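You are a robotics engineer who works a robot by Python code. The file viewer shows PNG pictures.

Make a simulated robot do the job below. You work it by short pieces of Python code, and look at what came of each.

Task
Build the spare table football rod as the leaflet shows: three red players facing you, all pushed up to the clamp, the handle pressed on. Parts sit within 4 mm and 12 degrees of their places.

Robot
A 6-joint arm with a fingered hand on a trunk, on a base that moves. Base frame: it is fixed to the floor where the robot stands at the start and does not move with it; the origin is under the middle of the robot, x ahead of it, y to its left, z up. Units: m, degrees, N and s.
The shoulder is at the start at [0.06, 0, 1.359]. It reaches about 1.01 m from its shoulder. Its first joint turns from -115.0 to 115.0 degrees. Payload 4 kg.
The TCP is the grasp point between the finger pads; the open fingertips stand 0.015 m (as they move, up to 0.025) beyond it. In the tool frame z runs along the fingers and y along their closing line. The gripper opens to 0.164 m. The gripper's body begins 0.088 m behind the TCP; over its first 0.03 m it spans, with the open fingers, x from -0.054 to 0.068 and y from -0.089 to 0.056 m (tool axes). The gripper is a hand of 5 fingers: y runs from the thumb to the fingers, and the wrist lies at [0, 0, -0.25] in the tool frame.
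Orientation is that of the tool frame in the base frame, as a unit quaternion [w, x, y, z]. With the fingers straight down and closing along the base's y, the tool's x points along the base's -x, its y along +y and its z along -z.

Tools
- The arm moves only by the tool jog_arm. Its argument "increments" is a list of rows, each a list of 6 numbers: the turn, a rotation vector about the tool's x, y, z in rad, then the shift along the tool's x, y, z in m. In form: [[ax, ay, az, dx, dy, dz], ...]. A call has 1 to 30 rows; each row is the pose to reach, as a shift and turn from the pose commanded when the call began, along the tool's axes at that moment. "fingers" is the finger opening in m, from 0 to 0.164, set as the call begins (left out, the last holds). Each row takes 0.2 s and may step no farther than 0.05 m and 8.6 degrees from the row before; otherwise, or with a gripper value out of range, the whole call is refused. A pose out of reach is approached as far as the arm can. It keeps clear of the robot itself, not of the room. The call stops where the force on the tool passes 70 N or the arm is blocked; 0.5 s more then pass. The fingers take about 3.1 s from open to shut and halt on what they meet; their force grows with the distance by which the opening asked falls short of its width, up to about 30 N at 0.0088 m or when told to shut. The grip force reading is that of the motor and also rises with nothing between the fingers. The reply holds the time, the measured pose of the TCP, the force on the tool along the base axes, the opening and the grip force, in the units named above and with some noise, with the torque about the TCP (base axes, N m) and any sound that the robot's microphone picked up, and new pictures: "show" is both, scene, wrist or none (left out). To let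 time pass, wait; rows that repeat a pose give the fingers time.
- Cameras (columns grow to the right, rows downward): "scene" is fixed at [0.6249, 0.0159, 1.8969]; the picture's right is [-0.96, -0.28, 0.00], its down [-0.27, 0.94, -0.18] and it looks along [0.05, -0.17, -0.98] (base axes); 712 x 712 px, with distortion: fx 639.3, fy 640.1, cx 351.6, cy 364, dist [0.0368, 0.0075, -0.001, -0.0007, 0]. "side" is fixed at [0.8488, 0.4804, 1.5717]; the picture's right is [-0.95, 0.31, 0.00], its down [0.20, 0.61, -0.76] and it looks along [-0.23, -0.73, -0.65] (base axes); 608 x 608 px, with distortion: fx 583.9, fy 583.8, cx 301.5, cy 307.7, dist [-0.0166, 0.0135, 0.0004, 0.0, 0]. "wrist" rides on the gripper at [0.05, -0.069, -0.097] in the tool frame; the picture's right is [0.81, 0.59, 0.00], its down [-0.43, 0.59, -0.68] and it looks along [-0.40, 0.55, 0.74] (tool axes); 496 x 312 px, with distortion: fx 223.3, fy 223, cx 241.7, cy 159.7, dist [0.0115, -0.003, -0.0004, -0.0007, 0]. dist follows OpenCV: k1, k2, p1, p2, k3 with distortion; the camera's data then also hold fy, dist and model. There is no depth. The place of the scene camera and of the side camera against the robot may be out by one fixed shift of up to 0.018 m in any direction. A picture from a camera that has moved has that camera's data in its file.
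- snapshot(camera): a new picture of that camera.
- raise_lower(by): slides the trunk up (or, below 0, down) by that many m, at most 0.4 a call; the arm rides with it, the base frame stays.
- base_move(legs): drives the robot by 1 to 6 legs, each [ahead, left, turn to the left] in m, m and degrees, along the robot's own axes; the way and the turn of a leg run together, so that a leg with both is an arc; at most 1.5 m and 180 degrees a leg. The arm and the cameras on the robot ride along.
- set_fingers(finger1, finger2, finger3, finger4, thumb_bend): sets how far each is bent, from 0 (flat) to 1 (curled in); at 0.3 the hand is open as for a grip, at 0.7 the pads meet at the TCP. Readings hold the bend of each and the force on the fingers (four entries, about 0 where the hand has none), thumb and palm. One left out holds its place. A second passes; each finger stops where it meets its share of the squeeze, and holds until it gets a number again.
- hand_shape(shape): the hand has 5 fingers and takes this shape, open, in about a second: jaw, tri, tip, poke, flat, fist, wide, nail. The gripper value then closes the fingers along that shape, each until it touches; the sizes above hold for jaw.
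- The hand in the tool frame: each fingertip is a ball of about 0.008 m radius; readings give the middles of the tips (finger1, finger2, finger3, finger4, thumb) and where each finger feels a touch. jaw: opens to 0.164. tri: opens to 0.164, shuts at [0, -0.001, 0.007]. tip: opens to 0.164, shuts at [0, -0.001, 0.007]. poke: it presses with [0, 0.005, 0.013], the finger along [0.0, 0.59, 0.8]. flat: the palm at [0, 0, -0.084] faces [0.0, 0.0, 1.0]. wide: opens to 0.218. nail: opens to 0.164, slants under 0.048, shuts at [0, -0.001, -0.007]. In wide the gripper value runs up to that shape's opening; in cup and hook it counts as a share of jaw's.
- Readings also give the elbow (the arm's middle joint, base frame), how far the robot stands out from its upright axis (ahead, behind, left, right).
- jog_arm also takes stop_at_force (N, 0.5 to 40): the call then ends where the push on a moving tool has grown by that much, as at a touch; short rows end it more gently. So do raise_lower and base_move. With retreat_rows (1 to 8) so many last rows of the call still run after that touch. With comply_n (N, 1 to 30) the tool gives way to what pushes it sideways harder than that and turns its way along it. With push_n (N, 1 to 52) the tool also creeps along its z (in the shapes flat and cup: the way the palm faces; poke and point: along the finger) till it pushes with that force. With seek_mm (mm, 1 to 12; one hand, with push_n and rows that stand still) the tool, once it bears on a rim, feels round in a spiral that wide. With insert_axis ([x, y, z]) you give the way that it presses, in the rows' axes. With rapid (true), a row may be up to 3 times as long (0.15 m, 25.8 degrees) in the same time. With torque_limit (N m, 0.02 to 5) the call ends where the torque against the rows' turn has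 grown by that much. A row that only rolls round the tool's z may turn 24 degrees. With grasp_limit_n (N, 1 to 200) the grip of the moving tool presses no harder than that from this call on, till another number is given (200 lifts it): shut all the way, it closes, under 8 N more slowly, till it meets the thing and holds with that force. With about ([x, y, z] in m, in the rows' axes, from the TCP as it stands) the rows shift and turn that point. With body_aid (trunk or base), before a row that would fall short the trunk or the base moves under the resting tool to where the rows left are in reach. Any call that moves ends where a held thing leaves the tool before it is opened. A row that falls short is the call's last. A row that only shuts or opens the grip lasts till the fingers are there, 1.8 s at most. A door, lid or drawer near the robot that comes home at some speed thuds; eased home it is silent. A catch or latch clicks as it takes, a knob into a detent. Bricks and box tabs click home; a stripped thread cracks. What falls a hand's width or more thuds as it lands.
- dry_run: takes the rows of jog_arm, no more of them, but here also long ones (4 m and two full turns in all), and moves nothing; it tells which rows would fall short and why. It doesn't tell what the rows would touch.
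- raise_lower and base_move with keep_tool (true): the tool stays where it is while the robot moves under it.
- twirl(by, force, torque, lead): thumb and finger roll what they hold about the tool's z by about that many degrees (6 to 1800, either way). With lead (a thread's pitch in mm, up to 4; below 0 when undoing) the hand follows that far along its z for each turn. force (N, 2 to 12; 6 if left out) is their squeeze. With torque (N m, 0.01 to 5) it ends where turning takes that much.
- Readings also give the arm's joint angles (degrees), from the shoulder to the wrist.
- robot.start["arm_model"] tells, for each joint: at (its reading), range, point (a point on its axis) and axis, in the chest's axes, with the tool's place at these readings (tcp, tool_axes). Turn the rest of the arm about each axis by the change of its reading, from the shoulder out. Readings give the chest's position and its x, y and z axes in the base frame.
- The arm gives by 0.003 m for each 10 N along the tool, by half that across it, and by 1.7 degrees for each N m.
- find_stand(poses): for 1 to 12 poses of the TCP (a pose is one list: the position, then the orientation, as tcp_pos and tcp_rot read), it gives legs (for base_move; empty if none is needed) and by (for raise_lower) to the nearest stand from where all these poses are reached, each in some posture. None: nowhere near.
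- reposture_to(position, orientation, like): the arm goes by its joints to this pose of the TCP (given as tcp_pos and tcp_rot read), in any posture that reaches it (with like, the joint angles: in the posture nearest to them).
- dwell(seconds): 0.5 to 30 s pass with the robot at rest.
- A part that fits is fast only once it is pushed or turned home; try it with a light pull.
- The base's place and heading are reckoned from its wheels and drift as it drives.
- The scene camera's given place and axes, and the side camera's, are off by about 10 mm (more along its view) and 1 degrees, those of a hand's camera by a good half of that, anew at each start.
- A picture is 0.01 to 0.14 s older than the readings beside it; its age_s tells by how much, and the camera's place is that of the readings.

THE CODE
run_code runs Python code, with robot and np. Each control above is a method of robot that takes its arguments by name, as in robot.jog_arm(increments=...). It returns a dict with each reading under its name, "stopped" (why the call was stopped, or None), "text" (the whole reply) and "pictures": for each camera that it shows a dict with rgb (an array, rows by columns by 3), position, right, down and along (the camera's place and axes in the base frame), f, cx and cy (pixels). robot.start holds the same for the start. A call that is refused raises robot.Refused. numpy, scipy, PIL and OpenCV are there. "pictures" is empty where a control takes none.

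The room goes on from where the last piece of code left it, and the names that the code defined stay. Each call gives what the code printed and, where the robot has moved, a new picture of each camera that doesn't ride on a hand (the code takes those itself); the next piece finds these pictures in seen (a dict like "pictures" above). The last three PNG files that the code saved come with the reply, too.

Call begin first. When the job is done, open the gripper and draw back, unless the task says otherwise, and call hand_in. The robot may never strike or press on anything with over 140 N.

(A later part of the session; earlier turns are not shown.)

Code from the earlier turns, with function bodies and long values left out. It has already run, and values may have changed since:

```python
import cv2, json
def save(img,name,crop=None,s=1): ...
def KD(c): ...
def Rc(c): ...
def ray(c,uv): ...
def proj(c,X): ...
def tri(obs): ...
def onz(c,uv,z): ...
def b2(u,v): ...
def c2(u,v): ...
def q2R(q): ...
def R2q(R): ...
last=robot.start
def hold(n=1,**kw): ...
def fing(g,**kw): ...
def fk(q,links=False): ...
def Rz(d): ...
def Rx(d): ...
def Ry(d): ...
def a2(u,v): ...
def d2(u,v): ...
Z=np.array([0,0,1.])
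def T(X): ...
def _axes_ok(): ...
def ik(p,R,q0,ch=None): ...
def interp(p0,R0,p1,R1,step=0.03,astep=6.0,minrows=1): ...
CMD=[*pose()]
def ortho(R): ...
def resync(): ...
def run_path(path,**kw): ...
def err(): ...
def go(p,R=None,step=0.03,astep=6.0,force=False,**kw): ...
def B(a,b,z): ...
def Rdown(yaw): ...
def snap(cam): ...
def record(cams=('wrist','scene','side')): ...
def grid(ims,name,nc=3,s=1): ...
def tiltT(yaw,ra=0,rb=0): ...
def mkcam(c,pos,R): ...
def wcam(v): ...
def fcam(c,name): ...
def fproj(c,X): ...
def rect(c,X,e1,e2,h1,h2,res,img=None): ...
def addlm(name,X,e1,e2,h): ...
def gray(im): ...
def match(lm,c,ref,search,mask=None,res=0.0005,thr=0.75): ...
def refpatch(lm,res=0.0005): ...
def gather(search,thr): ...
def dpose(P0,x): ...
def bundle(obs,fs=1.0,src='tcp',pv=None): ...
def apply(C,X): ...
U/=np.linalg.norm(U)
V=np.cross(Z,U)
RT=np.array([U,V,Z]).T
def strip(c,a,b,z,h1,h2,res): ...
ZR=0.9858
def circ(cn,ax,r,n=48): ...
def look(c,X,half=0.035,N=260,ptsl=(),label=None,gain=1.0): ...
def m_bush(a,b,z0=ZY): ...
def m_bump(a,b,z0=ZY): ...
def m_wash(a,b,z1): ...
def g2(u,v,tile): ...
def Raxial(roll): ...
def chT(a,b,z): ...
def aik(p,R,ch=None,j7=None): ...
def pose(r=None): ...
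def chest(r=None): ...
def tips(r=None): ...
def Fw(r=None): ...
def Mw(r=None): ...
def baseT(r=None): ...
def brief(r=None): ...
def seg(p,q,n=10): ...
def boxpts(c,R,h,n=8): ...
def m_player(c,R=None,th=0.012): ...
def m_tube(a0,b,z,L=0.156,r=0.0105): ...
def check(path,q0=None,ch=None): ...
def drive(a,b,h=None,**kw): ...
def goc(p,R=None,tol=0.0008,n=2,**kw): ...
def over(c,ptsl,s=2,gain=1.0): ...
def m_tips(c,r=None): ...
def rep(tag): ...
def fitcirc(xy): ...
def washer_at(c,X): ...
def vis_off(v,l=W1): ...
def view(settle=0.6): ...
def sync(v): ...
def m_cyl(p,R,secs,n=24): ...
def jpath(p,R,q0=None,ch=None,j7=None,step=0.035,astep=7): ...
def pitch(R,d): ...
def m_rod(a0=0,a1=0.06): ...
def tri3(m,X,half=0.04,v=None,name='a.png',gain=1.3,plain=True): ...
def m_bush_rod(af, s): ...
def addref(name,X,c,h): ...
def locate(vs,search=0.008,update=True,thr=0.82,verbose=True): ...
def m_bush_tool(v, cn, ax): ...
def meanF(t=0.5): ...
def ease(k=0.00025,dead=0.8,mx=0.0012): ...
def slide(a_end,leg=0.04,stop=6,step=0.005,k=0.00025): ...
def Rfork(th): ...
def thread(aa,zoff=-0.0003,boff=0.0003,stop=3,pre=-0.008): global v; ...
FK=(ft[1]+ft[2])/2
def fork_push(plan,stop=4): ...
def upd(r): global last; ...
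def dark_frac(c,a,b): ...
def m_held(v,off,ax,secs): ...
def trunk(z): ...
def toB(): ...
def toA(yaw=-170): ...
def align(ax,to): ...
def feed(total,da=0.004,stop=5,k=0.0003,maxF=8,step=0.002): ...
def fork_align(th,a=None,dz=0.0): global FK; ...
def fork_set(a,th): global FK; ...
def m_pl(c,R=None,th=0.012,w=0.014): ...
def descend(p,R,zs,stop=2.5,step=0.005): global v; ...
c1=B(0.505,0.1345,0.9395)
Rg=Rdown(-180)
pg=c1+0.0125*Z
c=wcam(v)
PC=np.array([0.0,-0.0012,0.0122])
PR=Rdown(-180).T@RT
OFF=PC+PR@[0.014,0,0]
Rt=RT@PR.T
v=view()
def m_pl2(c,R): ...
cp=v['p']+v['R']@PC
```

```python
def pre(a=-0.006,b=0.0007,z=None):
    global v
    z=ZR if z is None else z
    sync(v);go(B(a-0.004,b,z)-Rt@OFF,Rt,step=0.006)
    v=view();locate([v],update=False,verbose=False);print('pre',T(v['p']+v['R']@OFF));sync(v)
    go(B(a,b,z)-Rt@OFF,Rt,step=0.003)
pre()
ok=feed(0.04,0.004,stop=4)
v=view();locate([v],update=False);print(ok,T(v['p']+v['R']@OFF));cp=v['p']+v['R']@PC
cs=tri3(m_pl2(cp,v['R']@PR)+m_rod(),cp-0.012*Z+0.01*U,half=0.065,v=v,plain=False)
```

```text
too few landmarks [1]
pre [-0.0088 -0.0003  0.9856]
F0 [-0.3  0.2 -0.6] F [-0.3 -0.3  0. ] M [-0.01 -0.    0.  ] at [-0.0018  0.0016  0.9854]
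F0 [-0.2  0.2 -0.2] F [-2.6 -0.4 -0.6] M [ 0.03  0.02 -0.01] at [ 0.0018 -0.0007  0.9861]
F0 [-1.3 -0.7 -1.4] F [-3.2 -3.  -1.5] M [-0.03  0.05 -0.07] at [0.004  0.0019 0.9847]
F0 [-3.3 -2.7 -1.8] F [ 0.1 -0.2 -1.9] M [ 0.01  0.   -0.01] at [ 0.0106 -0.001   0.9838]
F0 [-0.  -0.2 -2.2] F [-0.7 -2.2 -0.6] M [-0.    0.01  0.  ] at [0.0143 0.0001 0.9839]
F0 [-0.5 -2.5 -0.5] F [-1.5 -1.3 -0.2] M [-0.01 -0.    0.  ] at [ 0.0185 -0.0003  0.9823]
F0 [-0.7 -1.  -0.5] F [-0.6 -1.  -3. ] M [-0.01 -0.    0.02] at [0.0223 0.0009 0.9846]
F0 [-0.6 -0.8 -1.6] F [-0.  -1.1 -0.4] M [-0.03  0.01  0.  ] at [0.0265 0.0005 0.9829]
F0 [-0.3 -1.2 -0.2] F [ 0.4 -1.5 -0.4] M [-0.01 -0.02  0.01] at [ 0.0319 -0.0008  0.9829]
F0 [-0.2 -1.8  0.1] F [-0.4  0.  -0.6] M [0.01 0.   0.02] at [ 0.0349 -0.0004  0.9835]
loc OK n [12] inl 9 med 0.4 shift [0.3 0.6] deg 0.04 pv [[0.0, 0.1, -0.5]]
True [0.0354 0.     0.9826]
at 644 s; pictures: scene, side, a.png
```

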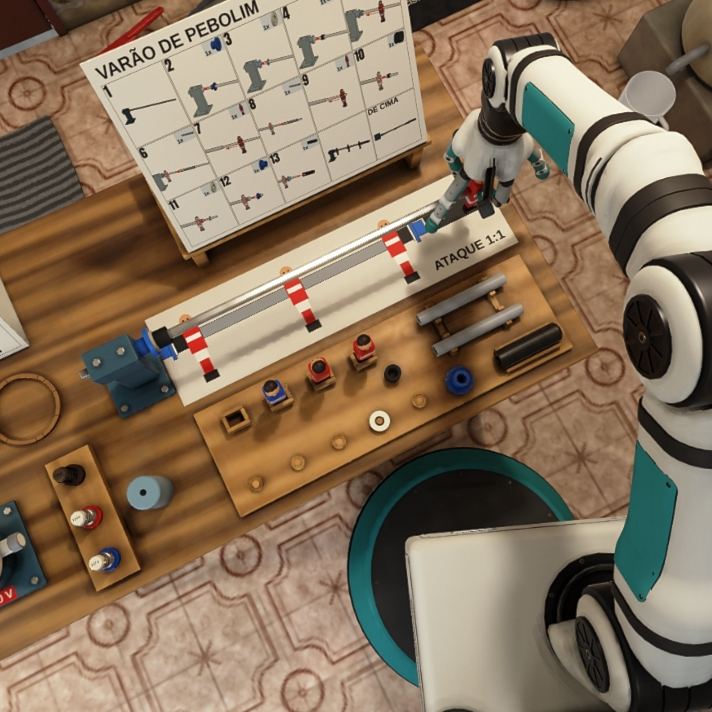

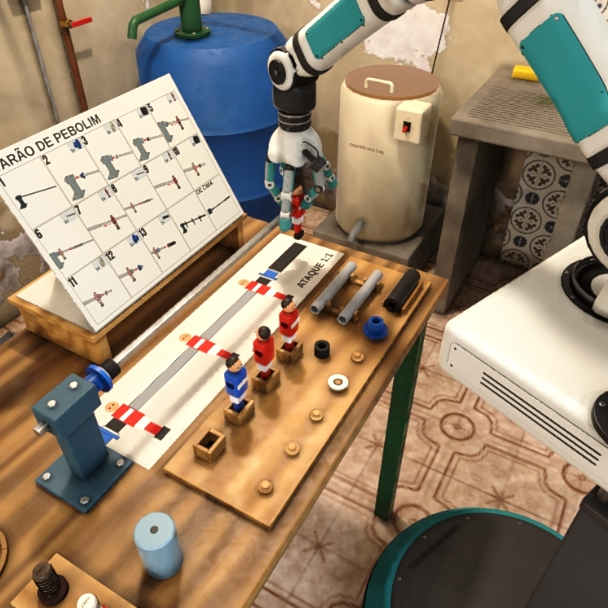

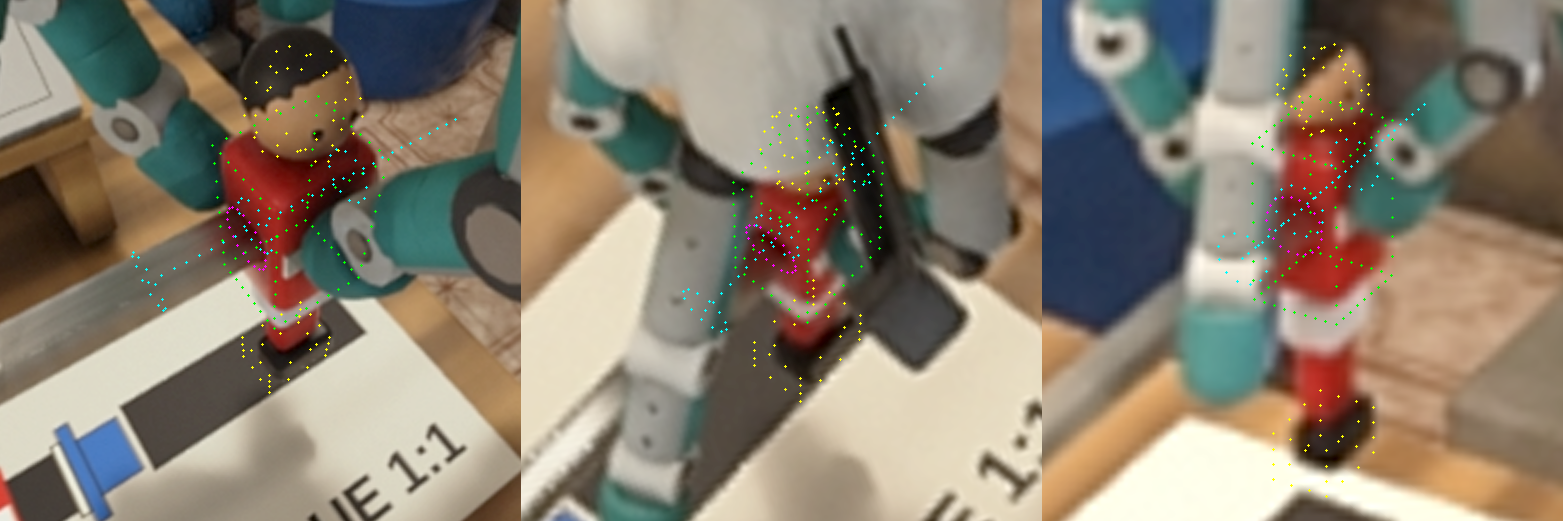

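```python
sync(v)
ok=slide(0.45,leg=0.05);brief()
v=view();locate([v],update=False);print(T(v['p']+v['R']@PC));sync(v)
if ok:
    fing(0.056);hold(3);go(CMD[0]+0.09*Z,step=0.015);brief()
    go(B(0.40,0,1.09));upd(robot.hand_shape(shape='jaw'));fing(0.044);hold(6)
    print(np.array(last['fingertips']))
    r=upd(robot.set_fingers(thumb_bend=0.3));r=upd(robot.dwell(seconds=1));print(np.array(r['fingertips']),r['bend'])
    hold(2);print(np.array(last['fingertips']))
    sd=fcam(snap('side'),'side');sc=fcam(snap('scene'),'scene');cp=B(0.45,0.0003,ZR-0.0005)
    grid([look(k,cp-0.012*Z,0.07,520,m_pl2(cp,RT)) for k in (sd,sc)],'a.png',2)
```

```text
cmd [ 0.0714 -0.0013  0.9948] read [ 0.0722 -0.0019  0.9965] F0 [ 0.2  0.4 -0.1] F [-0.6 -0.5 -1.2] [0.0, 5.0, 3.8, 0.0, 7.8, 0.0]
cmd [ 0.1214 -0.0013  0.9948] read [ 0.1206 -0.0022  0.9962] F0 [-0.1  0.4 -0.7] F [ 0.5  0.3 -0.3] [0.1, 4.8, 3.7, 0.0, 7.7, 0.0]
cmd [ 0.1714 -0.0013  0.9948] read [ 0.1704 -0.0018  0.9949] F0 [ 0.  -0.1 -0. ] F [-0.7 -0.5 -2.8] [0.1, 4.7, 3.3, 0.0, 7.6, 0.0]
cmd [ 0.2214 -0.0013  0.9941] read [ 0.2206 -0.0034  0.9946] F0 [-0.8  0.4 -2.7] F [-1.8  1.8  0.8] [0.1, 4.0, 3.5, 0.1, 8.9, 0.0]
cmd [ 0.2714 -0.0008  0.9941] read [ 0.2707 -0.0016  0.9951] F0 [-0.4  2.1  0.5] F [-0.6 -2.1 -1.9] [0.1, 5.4, 4.0, 0.0, 6.8, 0.0]
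cmd [ 0.3214 -0.0013  0.9935] read [ 0.3215 -0.0033  0.9952] F0 [-1.2 -2.2 -2.4] F [-1.5  1.2  0.8] [0.1, 4.8, 3.1, 0.0, 9.0, 0.0]
cmd [ 0.3714 -0.001   0.9935] read [ 0.3703 -0.0009  0.9961] F0 [-0.8  1.3  0.5] F [-0.5 -0.3 -0.8] [0.0, 4.7, 3.7, 0.1, 7.7, 0.1]
cmd [ 0.4214 -0.001   0.9931] read [ 0.419  -0.0006  0.9952] F0 [-0.5  0.2 -1.5] F [0.6 0.5 0.3] [0.0, 4.8, 3.2, 0.0, 7.5, 0.0]
cmd [ 0.45   -0.001   0.9931] read [ 0.4484 -0.0029  0.9952] F0 [-0.2  0.  -0.3] F [-0.3 -0.3  0.9] [0.0, 5.3, 3.0, 0.1, 8.1, 0.1]
t 670.0 T [ 0.4484 -0.0029  0.9952] F [-0.3 -0.3  0.9] M [-0.01 -0.03 -0.06] gap 0.0224 grip 7.7 ff [0.0, 5.3, 3.0, 0.1, 8.1, 0.1] stop None
loc OK n [26] inl 25 med 0.11 shift [0.2 0.6] deg 0.02 pv [[0.0, 0.1, 0.2]]
[ 0.4489 -0.0001  0.983 ]
t 674.7 T [ 0.4506 -0.0022  1.0847] F [-0.9  1.1  0.1] M [-0.    0.03 -0.01] gap 0.0558 grip 0.0 ff [0.0, 0.0, 0.0, 0.0, 0.0, 0.0] stop None
[[ 0.028  -0.009   0.0062]
 [ 0.017   0.0241  0.0053]
 [-0.0169  0.0236  0.0068]
 [-0.0293 -0.0087  0.0056]
 [ 0.0005 -0.0291  0.0069]]
[[ 0.028  -0.009   0.0062]
 [ 0.017   0.0241  0.0053]
 [-0.0169  0.0236  0.0068]
 [-0.0293 -0.0087  0.0056]
 [-0.0012 -0.072   0.0084]] [0.6, 0.6, 0.6, 0.59, 0.45]
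[[ 0.028  -0.009   0.0062]
 [ 0.017   0.0241  0.0053]
 [-0.0169  0.0236  0.0068]
 [-0.0293 -0.0087  0.0056]
 [ 0.0002 -0.0778  0.0086]]
at 684 s; pictures: scene, side, a.png
```

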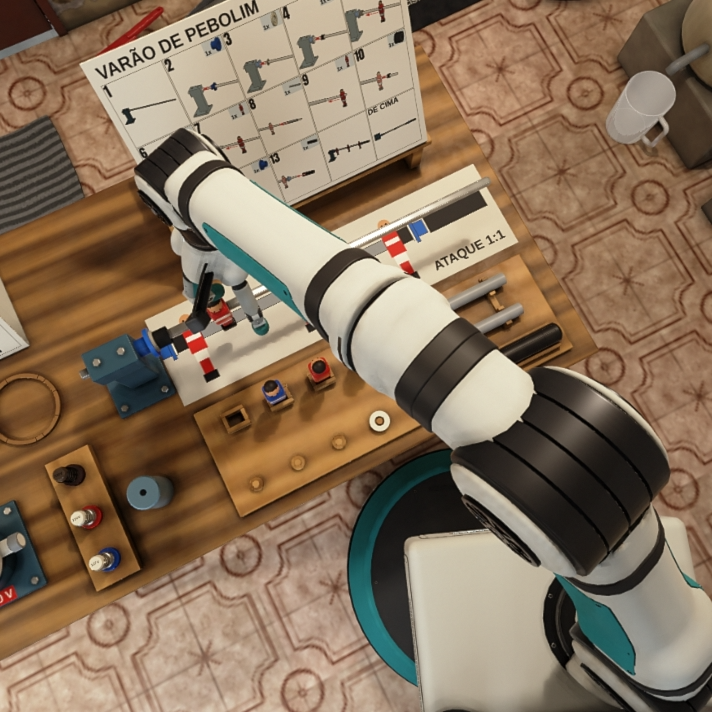

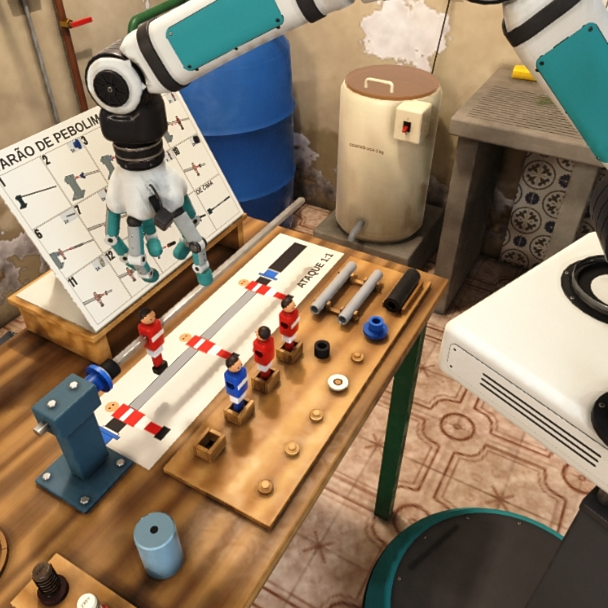

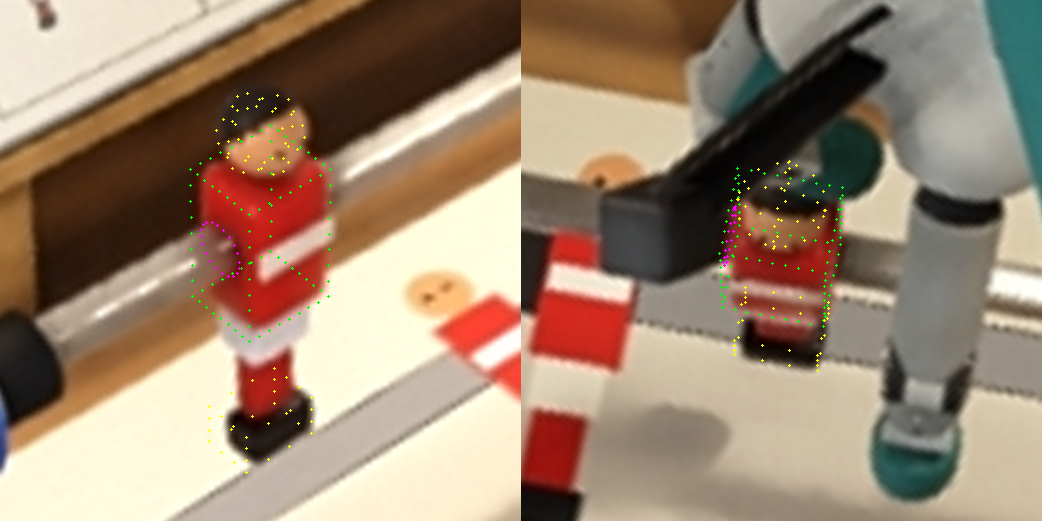

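```python
def fork_set(a,th):
    global FK
    ft=np.array(last['fingertips']);FK=(ft[1]+ft[2])/2
    go(B(a+0.0,0.0,1.09),Rdown(-270));go(B(a-0.01,0,ZR+0.06)-Rfork(th)@FK,Rfork(th))
    cur,p=fork_align(th,a,0.016);go(p,Rfork(th),step=0.008,stop_at_force=3)
    cur,p=fork_align(th,a);r=go(p,Rfork(th),step=0.004,stop_at_force=3);brief();return not r['stopped']
if fork_set(0.40,50):
    ims=fork_push([(0.44,50,0.004),(0.48,50,0.005),(0.505,50,0.002)],stop=5)
    v=view();cp=B(0.515,0.0003,ZR-0.0005);cs=tri3(m_pl2(cp,RT),cp+0.015*U,half=0.06,v=v,name='b.png',gain=1.5)
```

```text
t 694.7 T [0.4104 0.0006 1.0032] F [-0.4 -0.5  0.5] M [-0.02  0.02  0.02] gap 0.0726 grip 0.0 ff [0.0, 0.0, 0.0, 0.0, 0.0, 0.1] stop None
[0.401  0.0004 0.9828] 0.44 F [-0.9 -0.  -0.2] [0.0, 0.1, 0.0, 0.0, 0.1, 0.0]
too few landmarks [1]
[0.4404 0.0009 0.984 ] 0.48 F [-0.5  0.6  0.2] [0.0, 0.0, 0.1, 0.0, 0.0, 0.0]
too few landmarks [1]
STOPPED stopped in row 12: the force on the tool changed by as much as was asked; the commanded pose now lies on the row's line, as far along as the tool got
[0.4791 0.0004 0.9868] 0.505 F [-1.7 -0.1  1.3] [0.0, 1.2, 1.5, 0.0, 0.1, 0.1]
too few landmarks [1]
end [0.4949 0.0008 0.9856] [-1.7461  0.3528  1.16  ] [0.1, 0.9, 1.7, 0.1, 0.0, 0.0]
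at 706 s; pictures: scene, side, b.png
```

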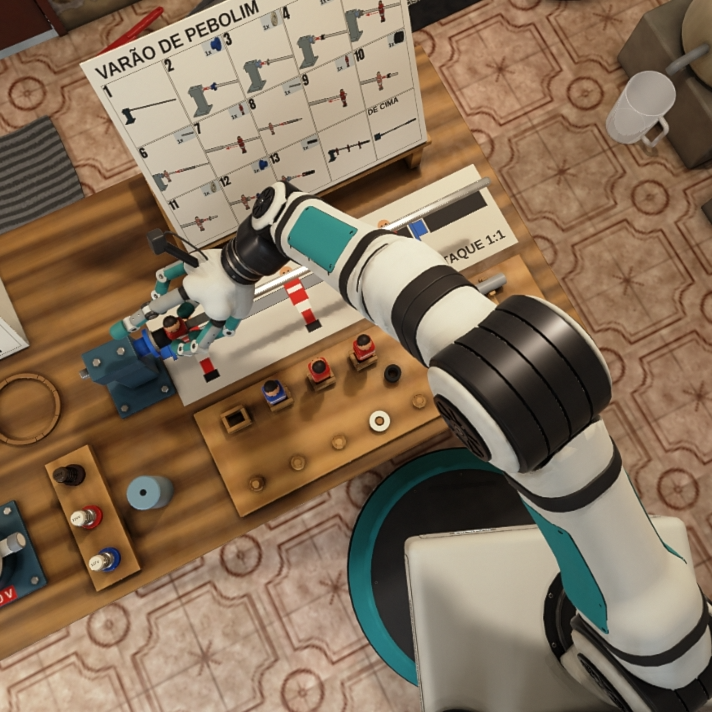

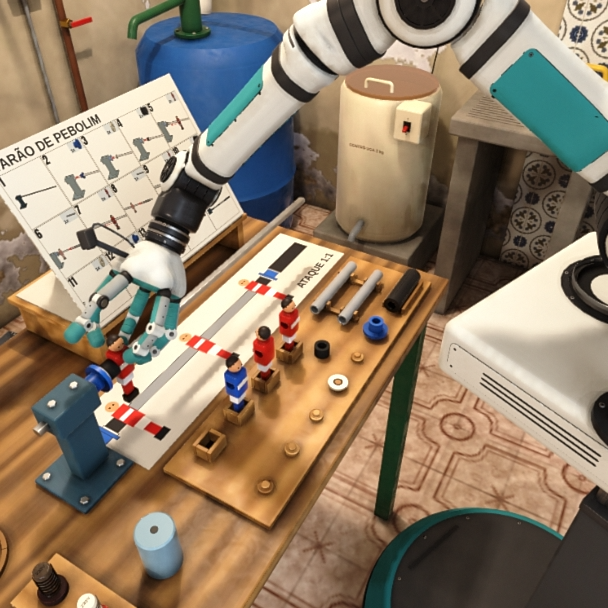

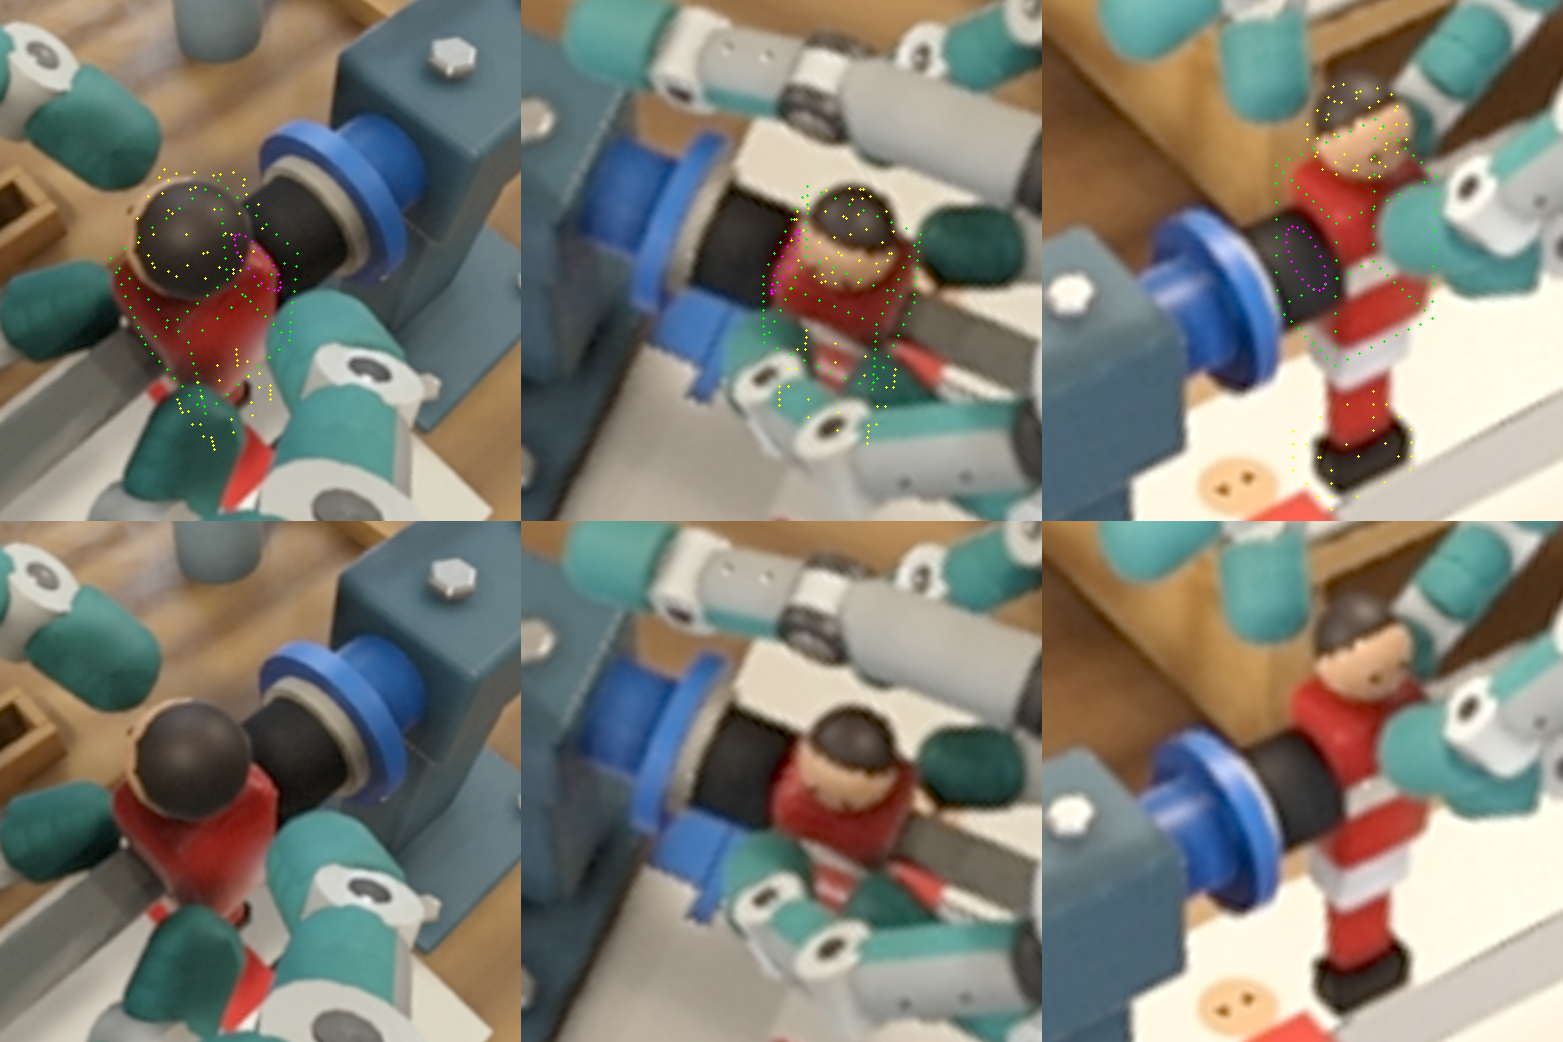

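```python
go(CMD[0]-0.045*U,step=0.01);go(CMD[0]+0.07*Z-0.02*U)
go(B(0.3,0.08,1.11),Rdown(-220));go(B(0.12,0.15,1.09),Rdown(-160))
upd(robot.hand_shape(shape='tri'))
drive(0.275,0.635);v=view();locate([v],0.03);v=view(0);locate([v]);sync(v);print(baseT())
TB=B(0.0962,0.1257,0.8815)
print(aik(TB+0.006*Z,Rdown(-360),j7=150))
go(B(0.10,0.13,1.06),Rdown(-260));fing(0.040);go(B(0.0962,0.1257,1.0),Rdown(-360));hold(3)
v=view();locate([v],update=False);sync(v);c=wcam(v);print(T(v['p']),last['joint angles'])
save(over(c,m_tube(0.1742,0.1257,0.8815)+m_tube(0.1737,0.1818,0.8815),2.5,1.2),'a.png')
```

```text
STOPPED stopped in row 3: the held thing left the tool; the commanded pose is now the measured one
base [   0.273    0.632 -111.392] stopped None stands [0.583, 0.324, 0.317, 0.308]
loc OK n [18] inl 18 med 0.03 shift [0.8 0.3] deg 0.01 pv [[0.0, 0.0, -0.4]]
loc OK n [56] inl 56 med 0.07 shift [0.1 0. ] deg -0.01 pv [[0.0, 0.0, -0.4]]
[   0.274     0.6319 -111.3901]
(array([ -1.7848,  38.3807,   0.    , 112.6905,   0.185 ,  28.8464, 160.3167]), 11.683275709373959)
loc OK n [9] inl 7 med 0.26 shift [ 0.6 -0.2] deg 0.09 pv [[0.1, -0.0, -0.1]]
[0.0966 0.1257 1.0001] [-1.8, 24.0, 0.0, 114.2, -0.1, 41.8, 160.5]
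at 728 s; pictures: scene, side, a.png
```

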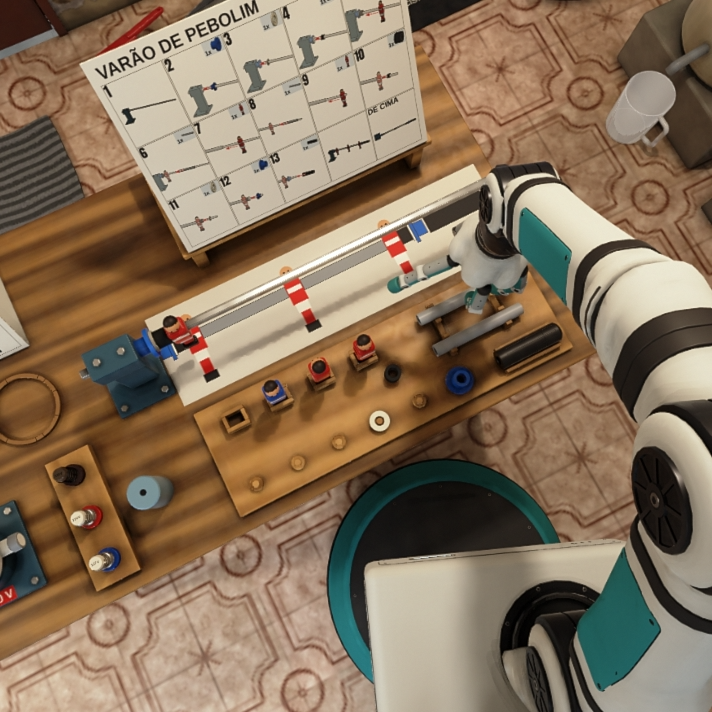

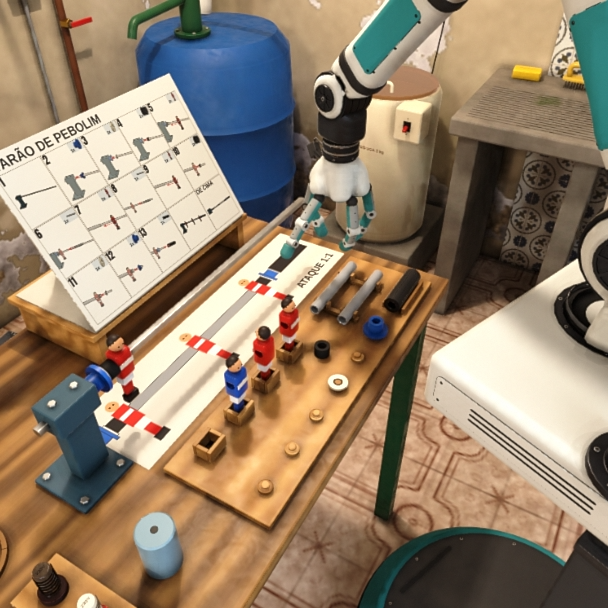

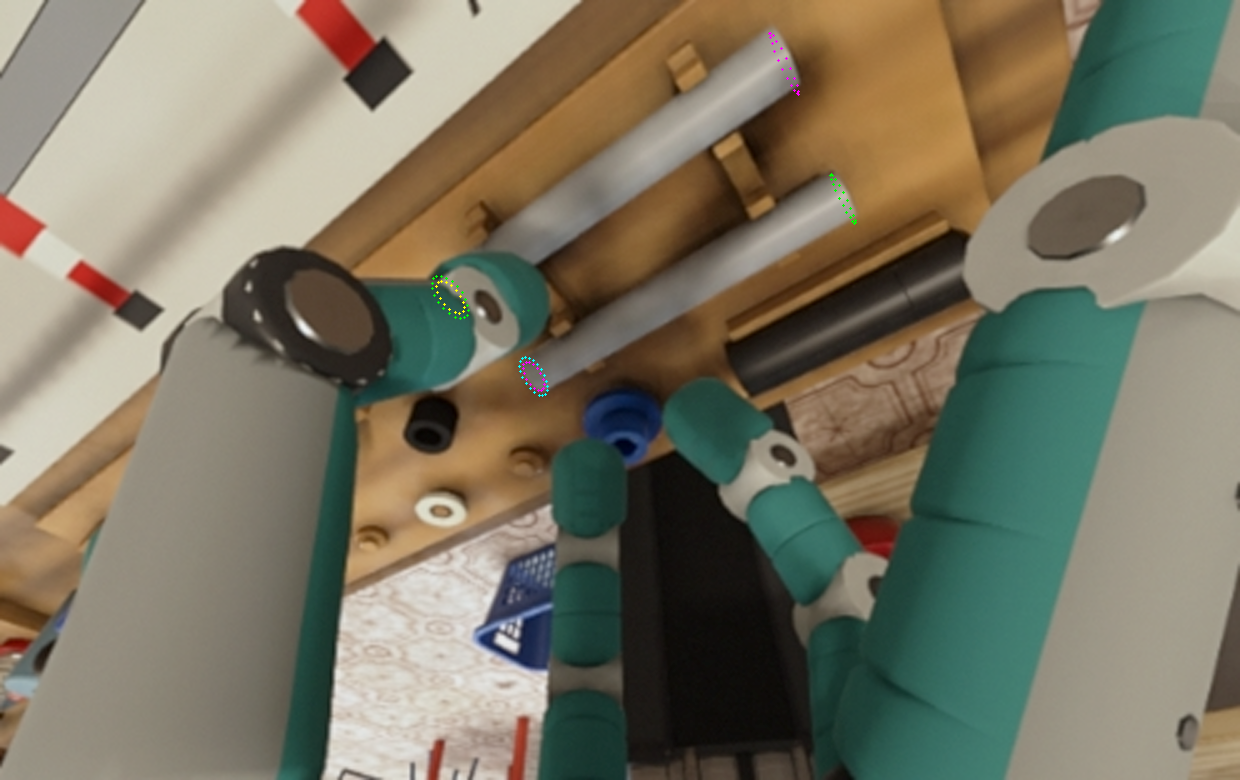

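```python
Rg=Rdown(-360);pg=TB+0.0062*Z+0.0018*V
ok=descend(pg,Rg,[0.045,0.018,0.0])
print(np.array([T(v['p']+v['R']@t) for t in last['fingertips']]))
a1=over(wcam(v),m_tube(0.1742,0.1257,0.8815),2,1.2)
if ok:
    fing(0.032);hold(3)
    hold(8,fingers=0.0,grasp_limit_n=7.5);hold(4);brief();print(np.array(last['fingertips']),last.get('touch'))
    v=view();locate([v],update=False);vg=v;print(T(v['p']))
    grid([a1,over(wcam(v),m_tube(0.1742,0.1257,0.8815),2,1.2)],'a.png',1)
```

```text
0.045 [0.0955 0.127  0.9324] [0.0, 0.0, 0.0, 0.0, 0.0, 0.1]
0.018 [0.0995 0.1283 0.9043] [0.0, 0.0, 0.0, 0.0, 0.0, 0.0]
0.0 [0.0949 0.1265 0.8885] [0.1, 0.0, 0.1, 0.0, 0.0, 0.0]
[[-0.0182  0.0894  0.9002]
 [ 0.0776  0.1484  0.8815]
 [ 0.1119  0.1487  0.8815]
 [ 0.2083  0.0903  0.8992]
 [ 0.095   0.0994  0.8813]]
t 741.7 T [0.0944 0.1264 0.89  ] F [ 0.  -0.1  0.2] M [0.01 0.03 0.01] gap 0.0166 grip 7.8 ff [0.1, 5.1, 2.7, 0.0, 6.4, 0.1] stop None
[[ 0.0899 -0.0295  0.005 ]
 [ 0.0091  0.0133  0.0072]
 [-0.0099  0.0132  0.0056]
 [-0.0891 -0.0292  0.0049]
 [ 0.     -0.0161  0.007 ]] [None, [0.0092, 0.0071, 0.0073], [-0.0094, 0.0069, 0.0067], None, [0.0002, -0.0114, 0.0089]]
loc OK n [5] inl 5 med 0.16 shift [ 1.3 -0.3] deg 0.01 pv [[0.2, -0.0, -1.8]]
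[0.0961 0.1262 0.888 ]
at 742 s; pictures: scene, side, a.png
```

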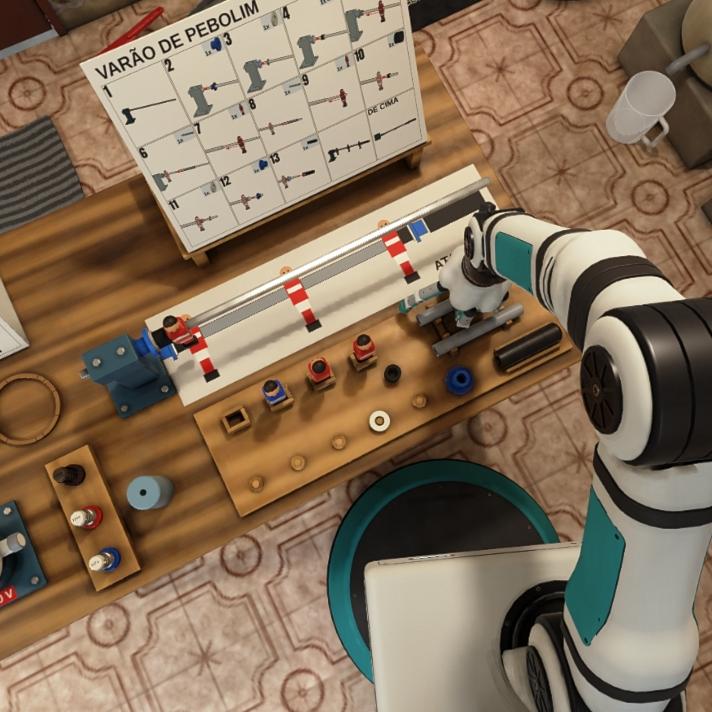

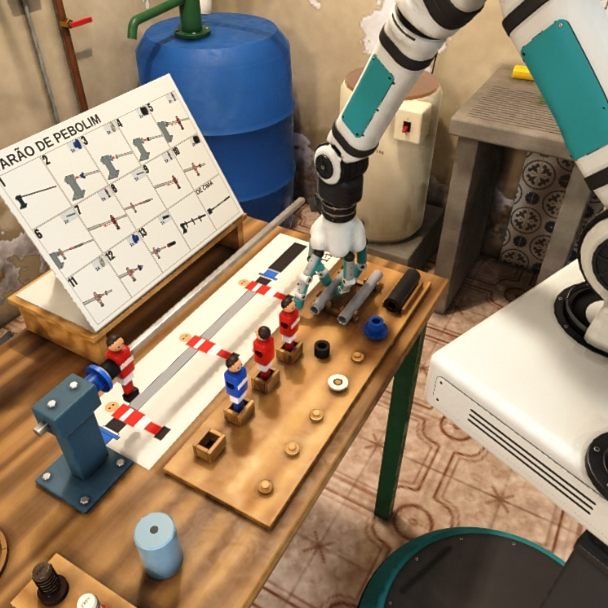

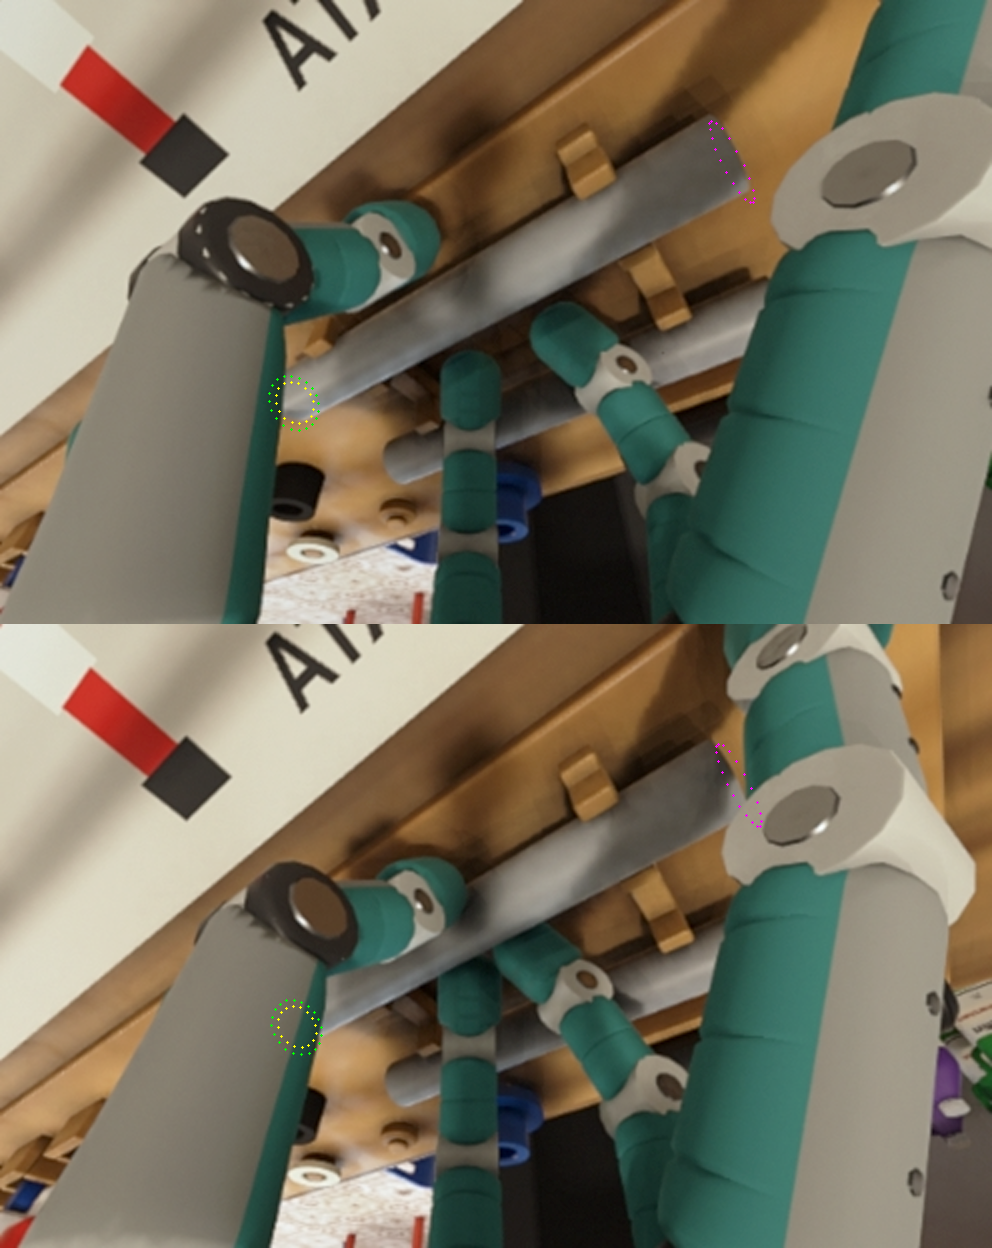

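```python
sync(v)
go(CMD[0]+0.03*Z,step=0.005,stop_at_force=4);brief()
go(B(0.085,0.13,1.06),step=0.02);go(B(0.04,0.10,1.07),Rdown(-270));go(B(0.04,0.07,1.07),Rdown(-180))
v=view();locate([v]);sync(v)
TC=np.array([0.0,-0.0018,0.0072]);AX=np.array([1.,0,0]);OFF=TC+0.078*AX;Rt=Rdown(-180)
go(B(-0.025,0.0005,ZR+0.06)-Rt@OFF,Rt);go(B(-0.025,0.0005,ZR)-Rt@OFF,Rt,step=0.015);brief()
TUBE=[(0,.0098),(0,.0078),(-0.156,.0098)]
v=view();print('read',T(v['p']+v['R']@OFF));locate([v],update=False);print('vis',T(v['p']+v['R']@OFF))
def tubeview(v,name='a.png'):
    cs=[wcam(v),fcam(snap('scene'),'scene'),fcam(snap('side'),'side')]
    m=m_held(v,OFF,AX,TUBE)+m_rod();e1=v['p']+v['R']@OFF;e2=v['p']+v['R']@(OFF-0.156*AX)
    grid([look(c,e1+0.008*U,0.03,520,m,gain=1.3) for c in cs]+[look(c,e2,0.03,520,m,gain=1.3) for c in cs],name,3);return cs
cs=tubeview(v)
```

```text
t 744.1 T [0.0939 0.1276 0.9187] F [ 0.4  0.3 -0.7] M [-0.02  0.03 -0.02] gap 0.0165 grip 7.0 ff [0.0, 4.5, 3.0, 0.0, 6.7, 0.0] stop None
loc OK n [23] inl 23 med 0.12 shift [-0.5 -0.2] deg -0.01 pv [[-0.0, -0.0, 0.2]]
t 757.0 T [-0.1052 -0.0034  0.9945] F [-0.8  0.6 -1.5] M [0.01 0.01 0.03] gap 0.0173 grip 7.9 ff [0.0, 4.3, 3.2, 0.0, 6.6, 0.1] stop None
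read [-0.0267 -0.0017  0.9878]
too few landmarks [2]
vis [-0.0267 -0.0017  0.9878]
at 758 s; pictures: scene, side, a.png
```

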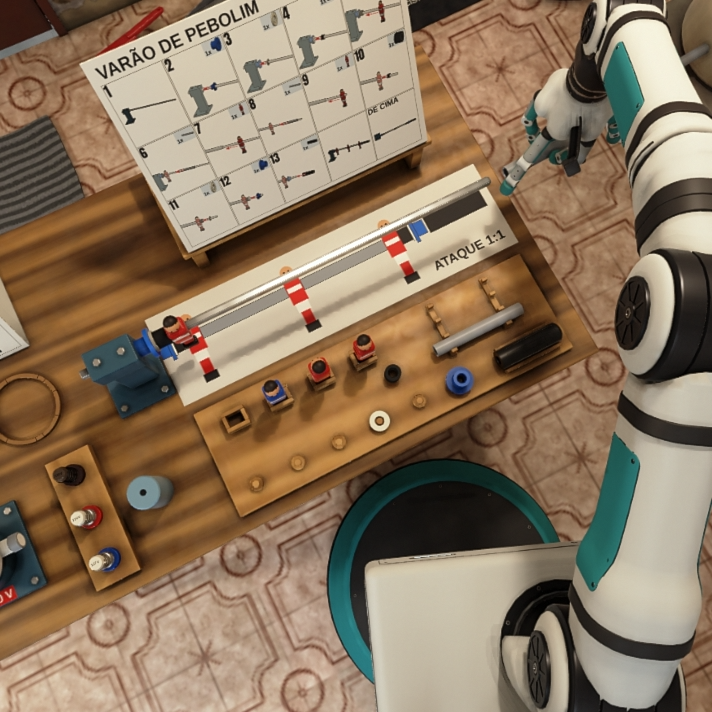

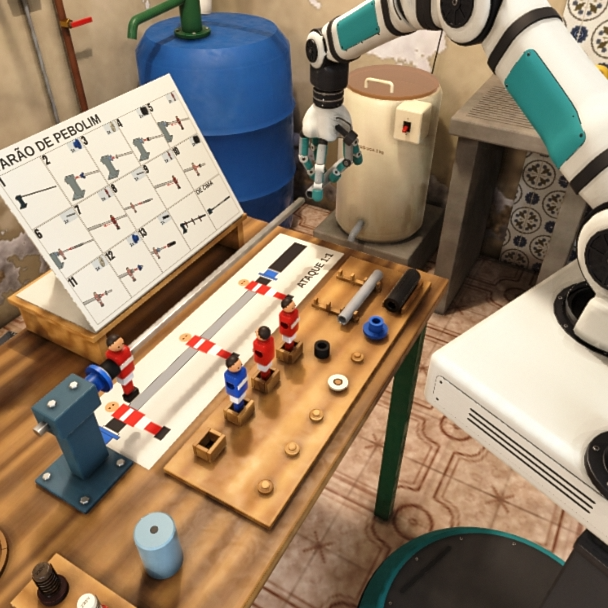

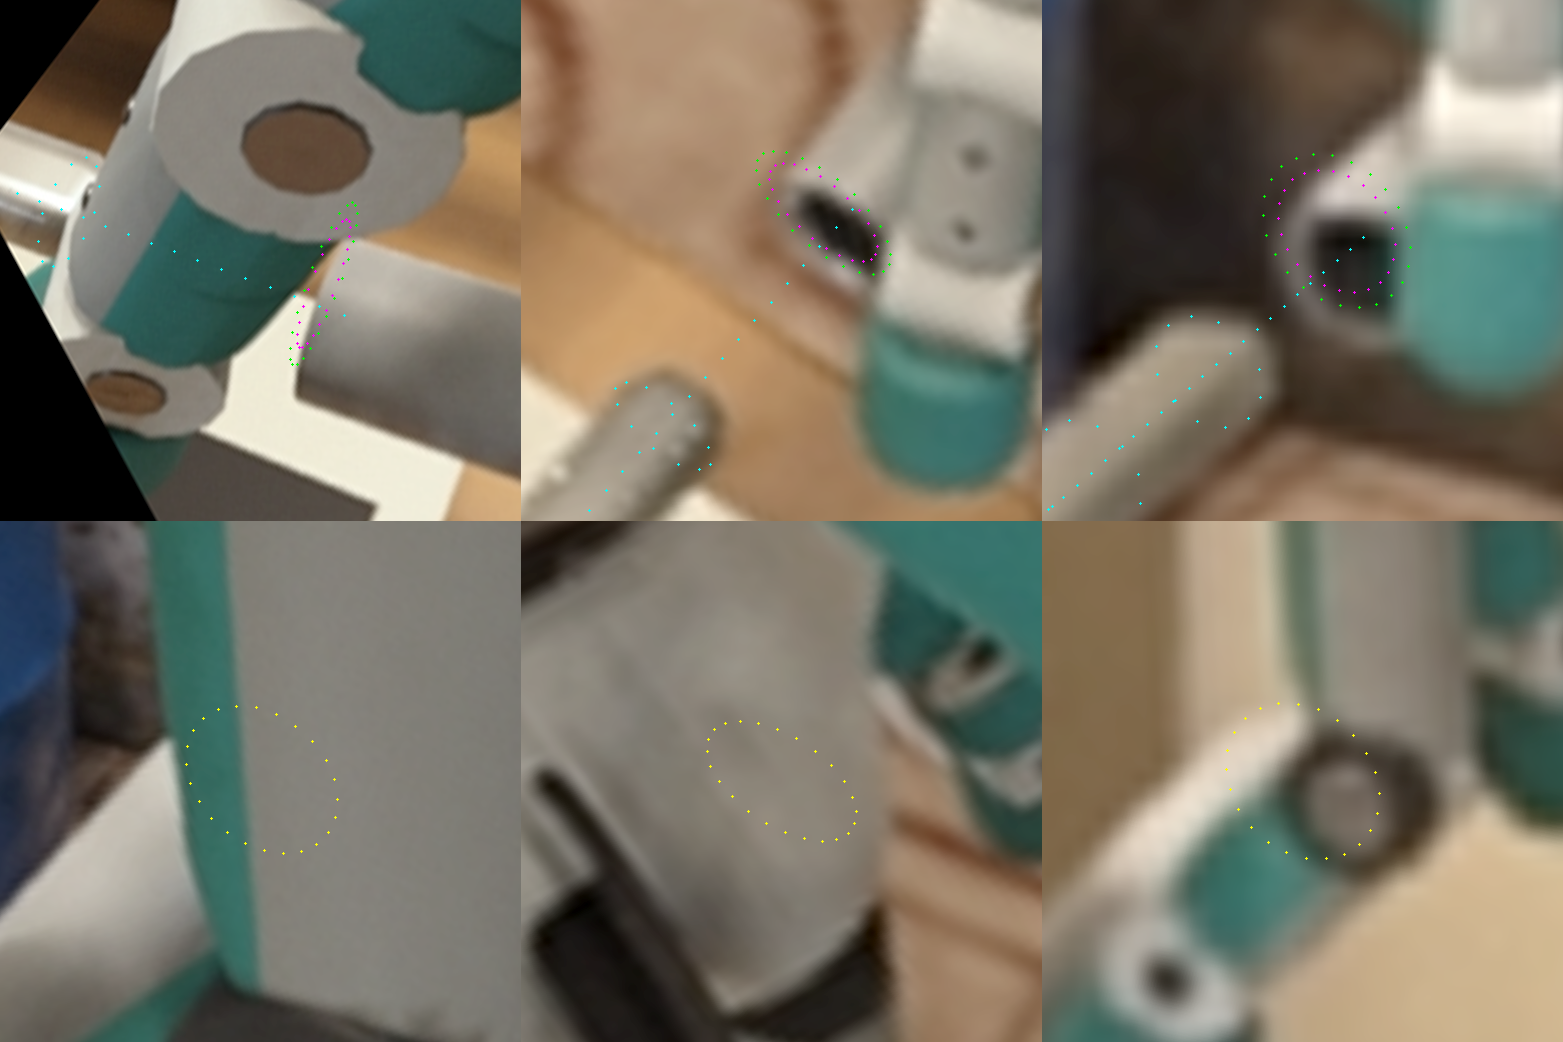

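```python
def unlook(c,X,half,N,px):
    d=X-c['position'];d/=np.linalg.norm(d);e1=np.cross(d,Z);e1=e1/np.linalg.norm(e1) if np.linalg.norm(e1)>0.05 else -U
    e1=e1-d*(e1@d);e1/=np.linalg.norm(e1);e2=np.cross(d,e1);res=half/(N//2)
    return fproj(c,(X+(px[0]-N//2)*res*e1+(px[1]-N//2)*res*e2)[None])[0]
e1=v['p']+v['R']@OFF;Xc=e1+0.008*U
ob=[(c,unlook(c,Xc,0.03,520,px)) for c,px in zip(cs,[(322,318),(319,226),(308,267)])]
for sel in [(0,1,2),(1,2),(0,2)]:
    X,e=tri([ob[i] for i in sel]);print(sel,T(X),np.round(e,4),v['R'].T@(X-v['p']))
# straightened strips along the tube
ims=[]
for c in cs:
    im,e2=strip(c,-0.09,0.0,ZR,520,80,0.0002);im=im.copy();im[80,::4]=(255,0,0);im[80-49,::8]=(0,255,0);im[80+49,::8]=(0,255,0)
    cv2.putText(im,'%.2f %.2f'%(e2@V,e2@Z),(3,14),0,0.5,(255,255,0));ims.append(im)
grid(ims,'a.png',1,1.5);print(T(v['p']+v['R']@TC),RT.T@v['R']@AX)
```

```text
(0, 1, 2) [-0.0277 -0.0003  0.9833] [0.0004 0.0007 0.0004] [ 0.0769 -0.0032  0.0117]
(1, 2) [-0.0291 -0.0011  0.982 ] [0.0001 0.0001] [ 0.0756 -0.0024  0.013 ]
(0, 2) [-0.0273 -0.0002  0.9831] [0. 0.] [ 0.0774 -0.0033  0.0119]
[-0.1047 -0.0016  0.9876] [ 1.     -0.0017  0.0023]
at 758 s; pictures: a.png
```

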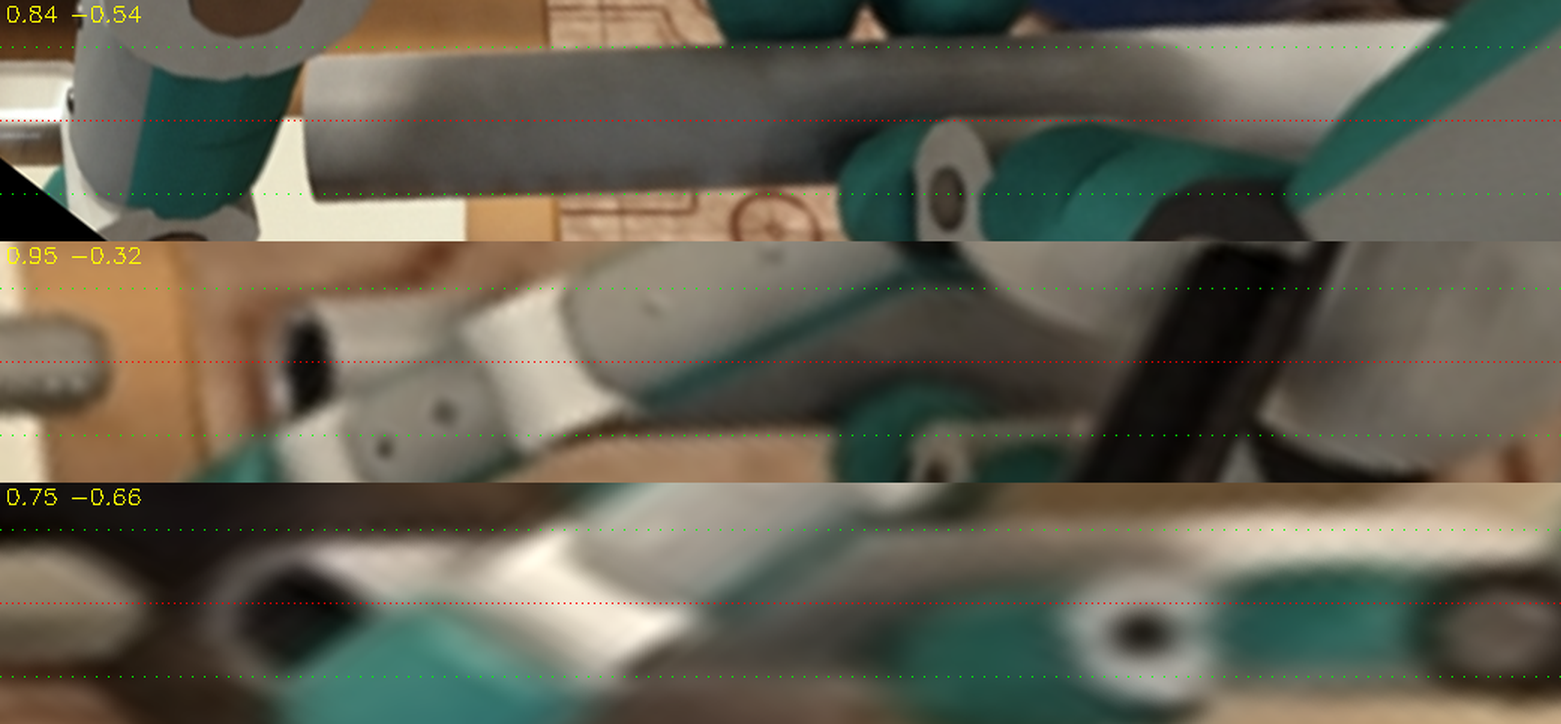

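```python
OFF=np.array([0.077,-0.003,0.012]);AX=np.array([1,-0.008,0.042]);AX/=np.linalg.norm(AX)
Rt=Rdown(-180)@align(AX,[1,0,0]);sync(v)
go(B(-0.012,0.0005,ZR-0.0003)-Rt@OFF,Rt,step=0.005)
def strips(v,ac=-0.075,name='a.png'):
    cs=[wcam(v),fcam(snap('scene'),'scene'),fcam(snap('side'),'side')];ims=[]
    for c in cs:
        im,e2=strip(c,ac,0.0003,ZR,520,90,0.0002);im=im.copy();im[90,::4]=(255,0,0);im[90-48,::8]=(0,255,0);im[90+48,::8]=(0,255,0)
        cv2.putText(im,'%.2f %.2f'%(e2@V,e2@Z),(3,14),0,0.5,(255,255,0));ims.append(im)
    grid(ims,name,1,1.5);return cs
v=view();print('read',T(v['p']+v['R']@OFF));cs=strips(v)
```

```text
read [-0.0117  0.0014  0.9851]
at 759 s; pictures: scene, side, a.png
```

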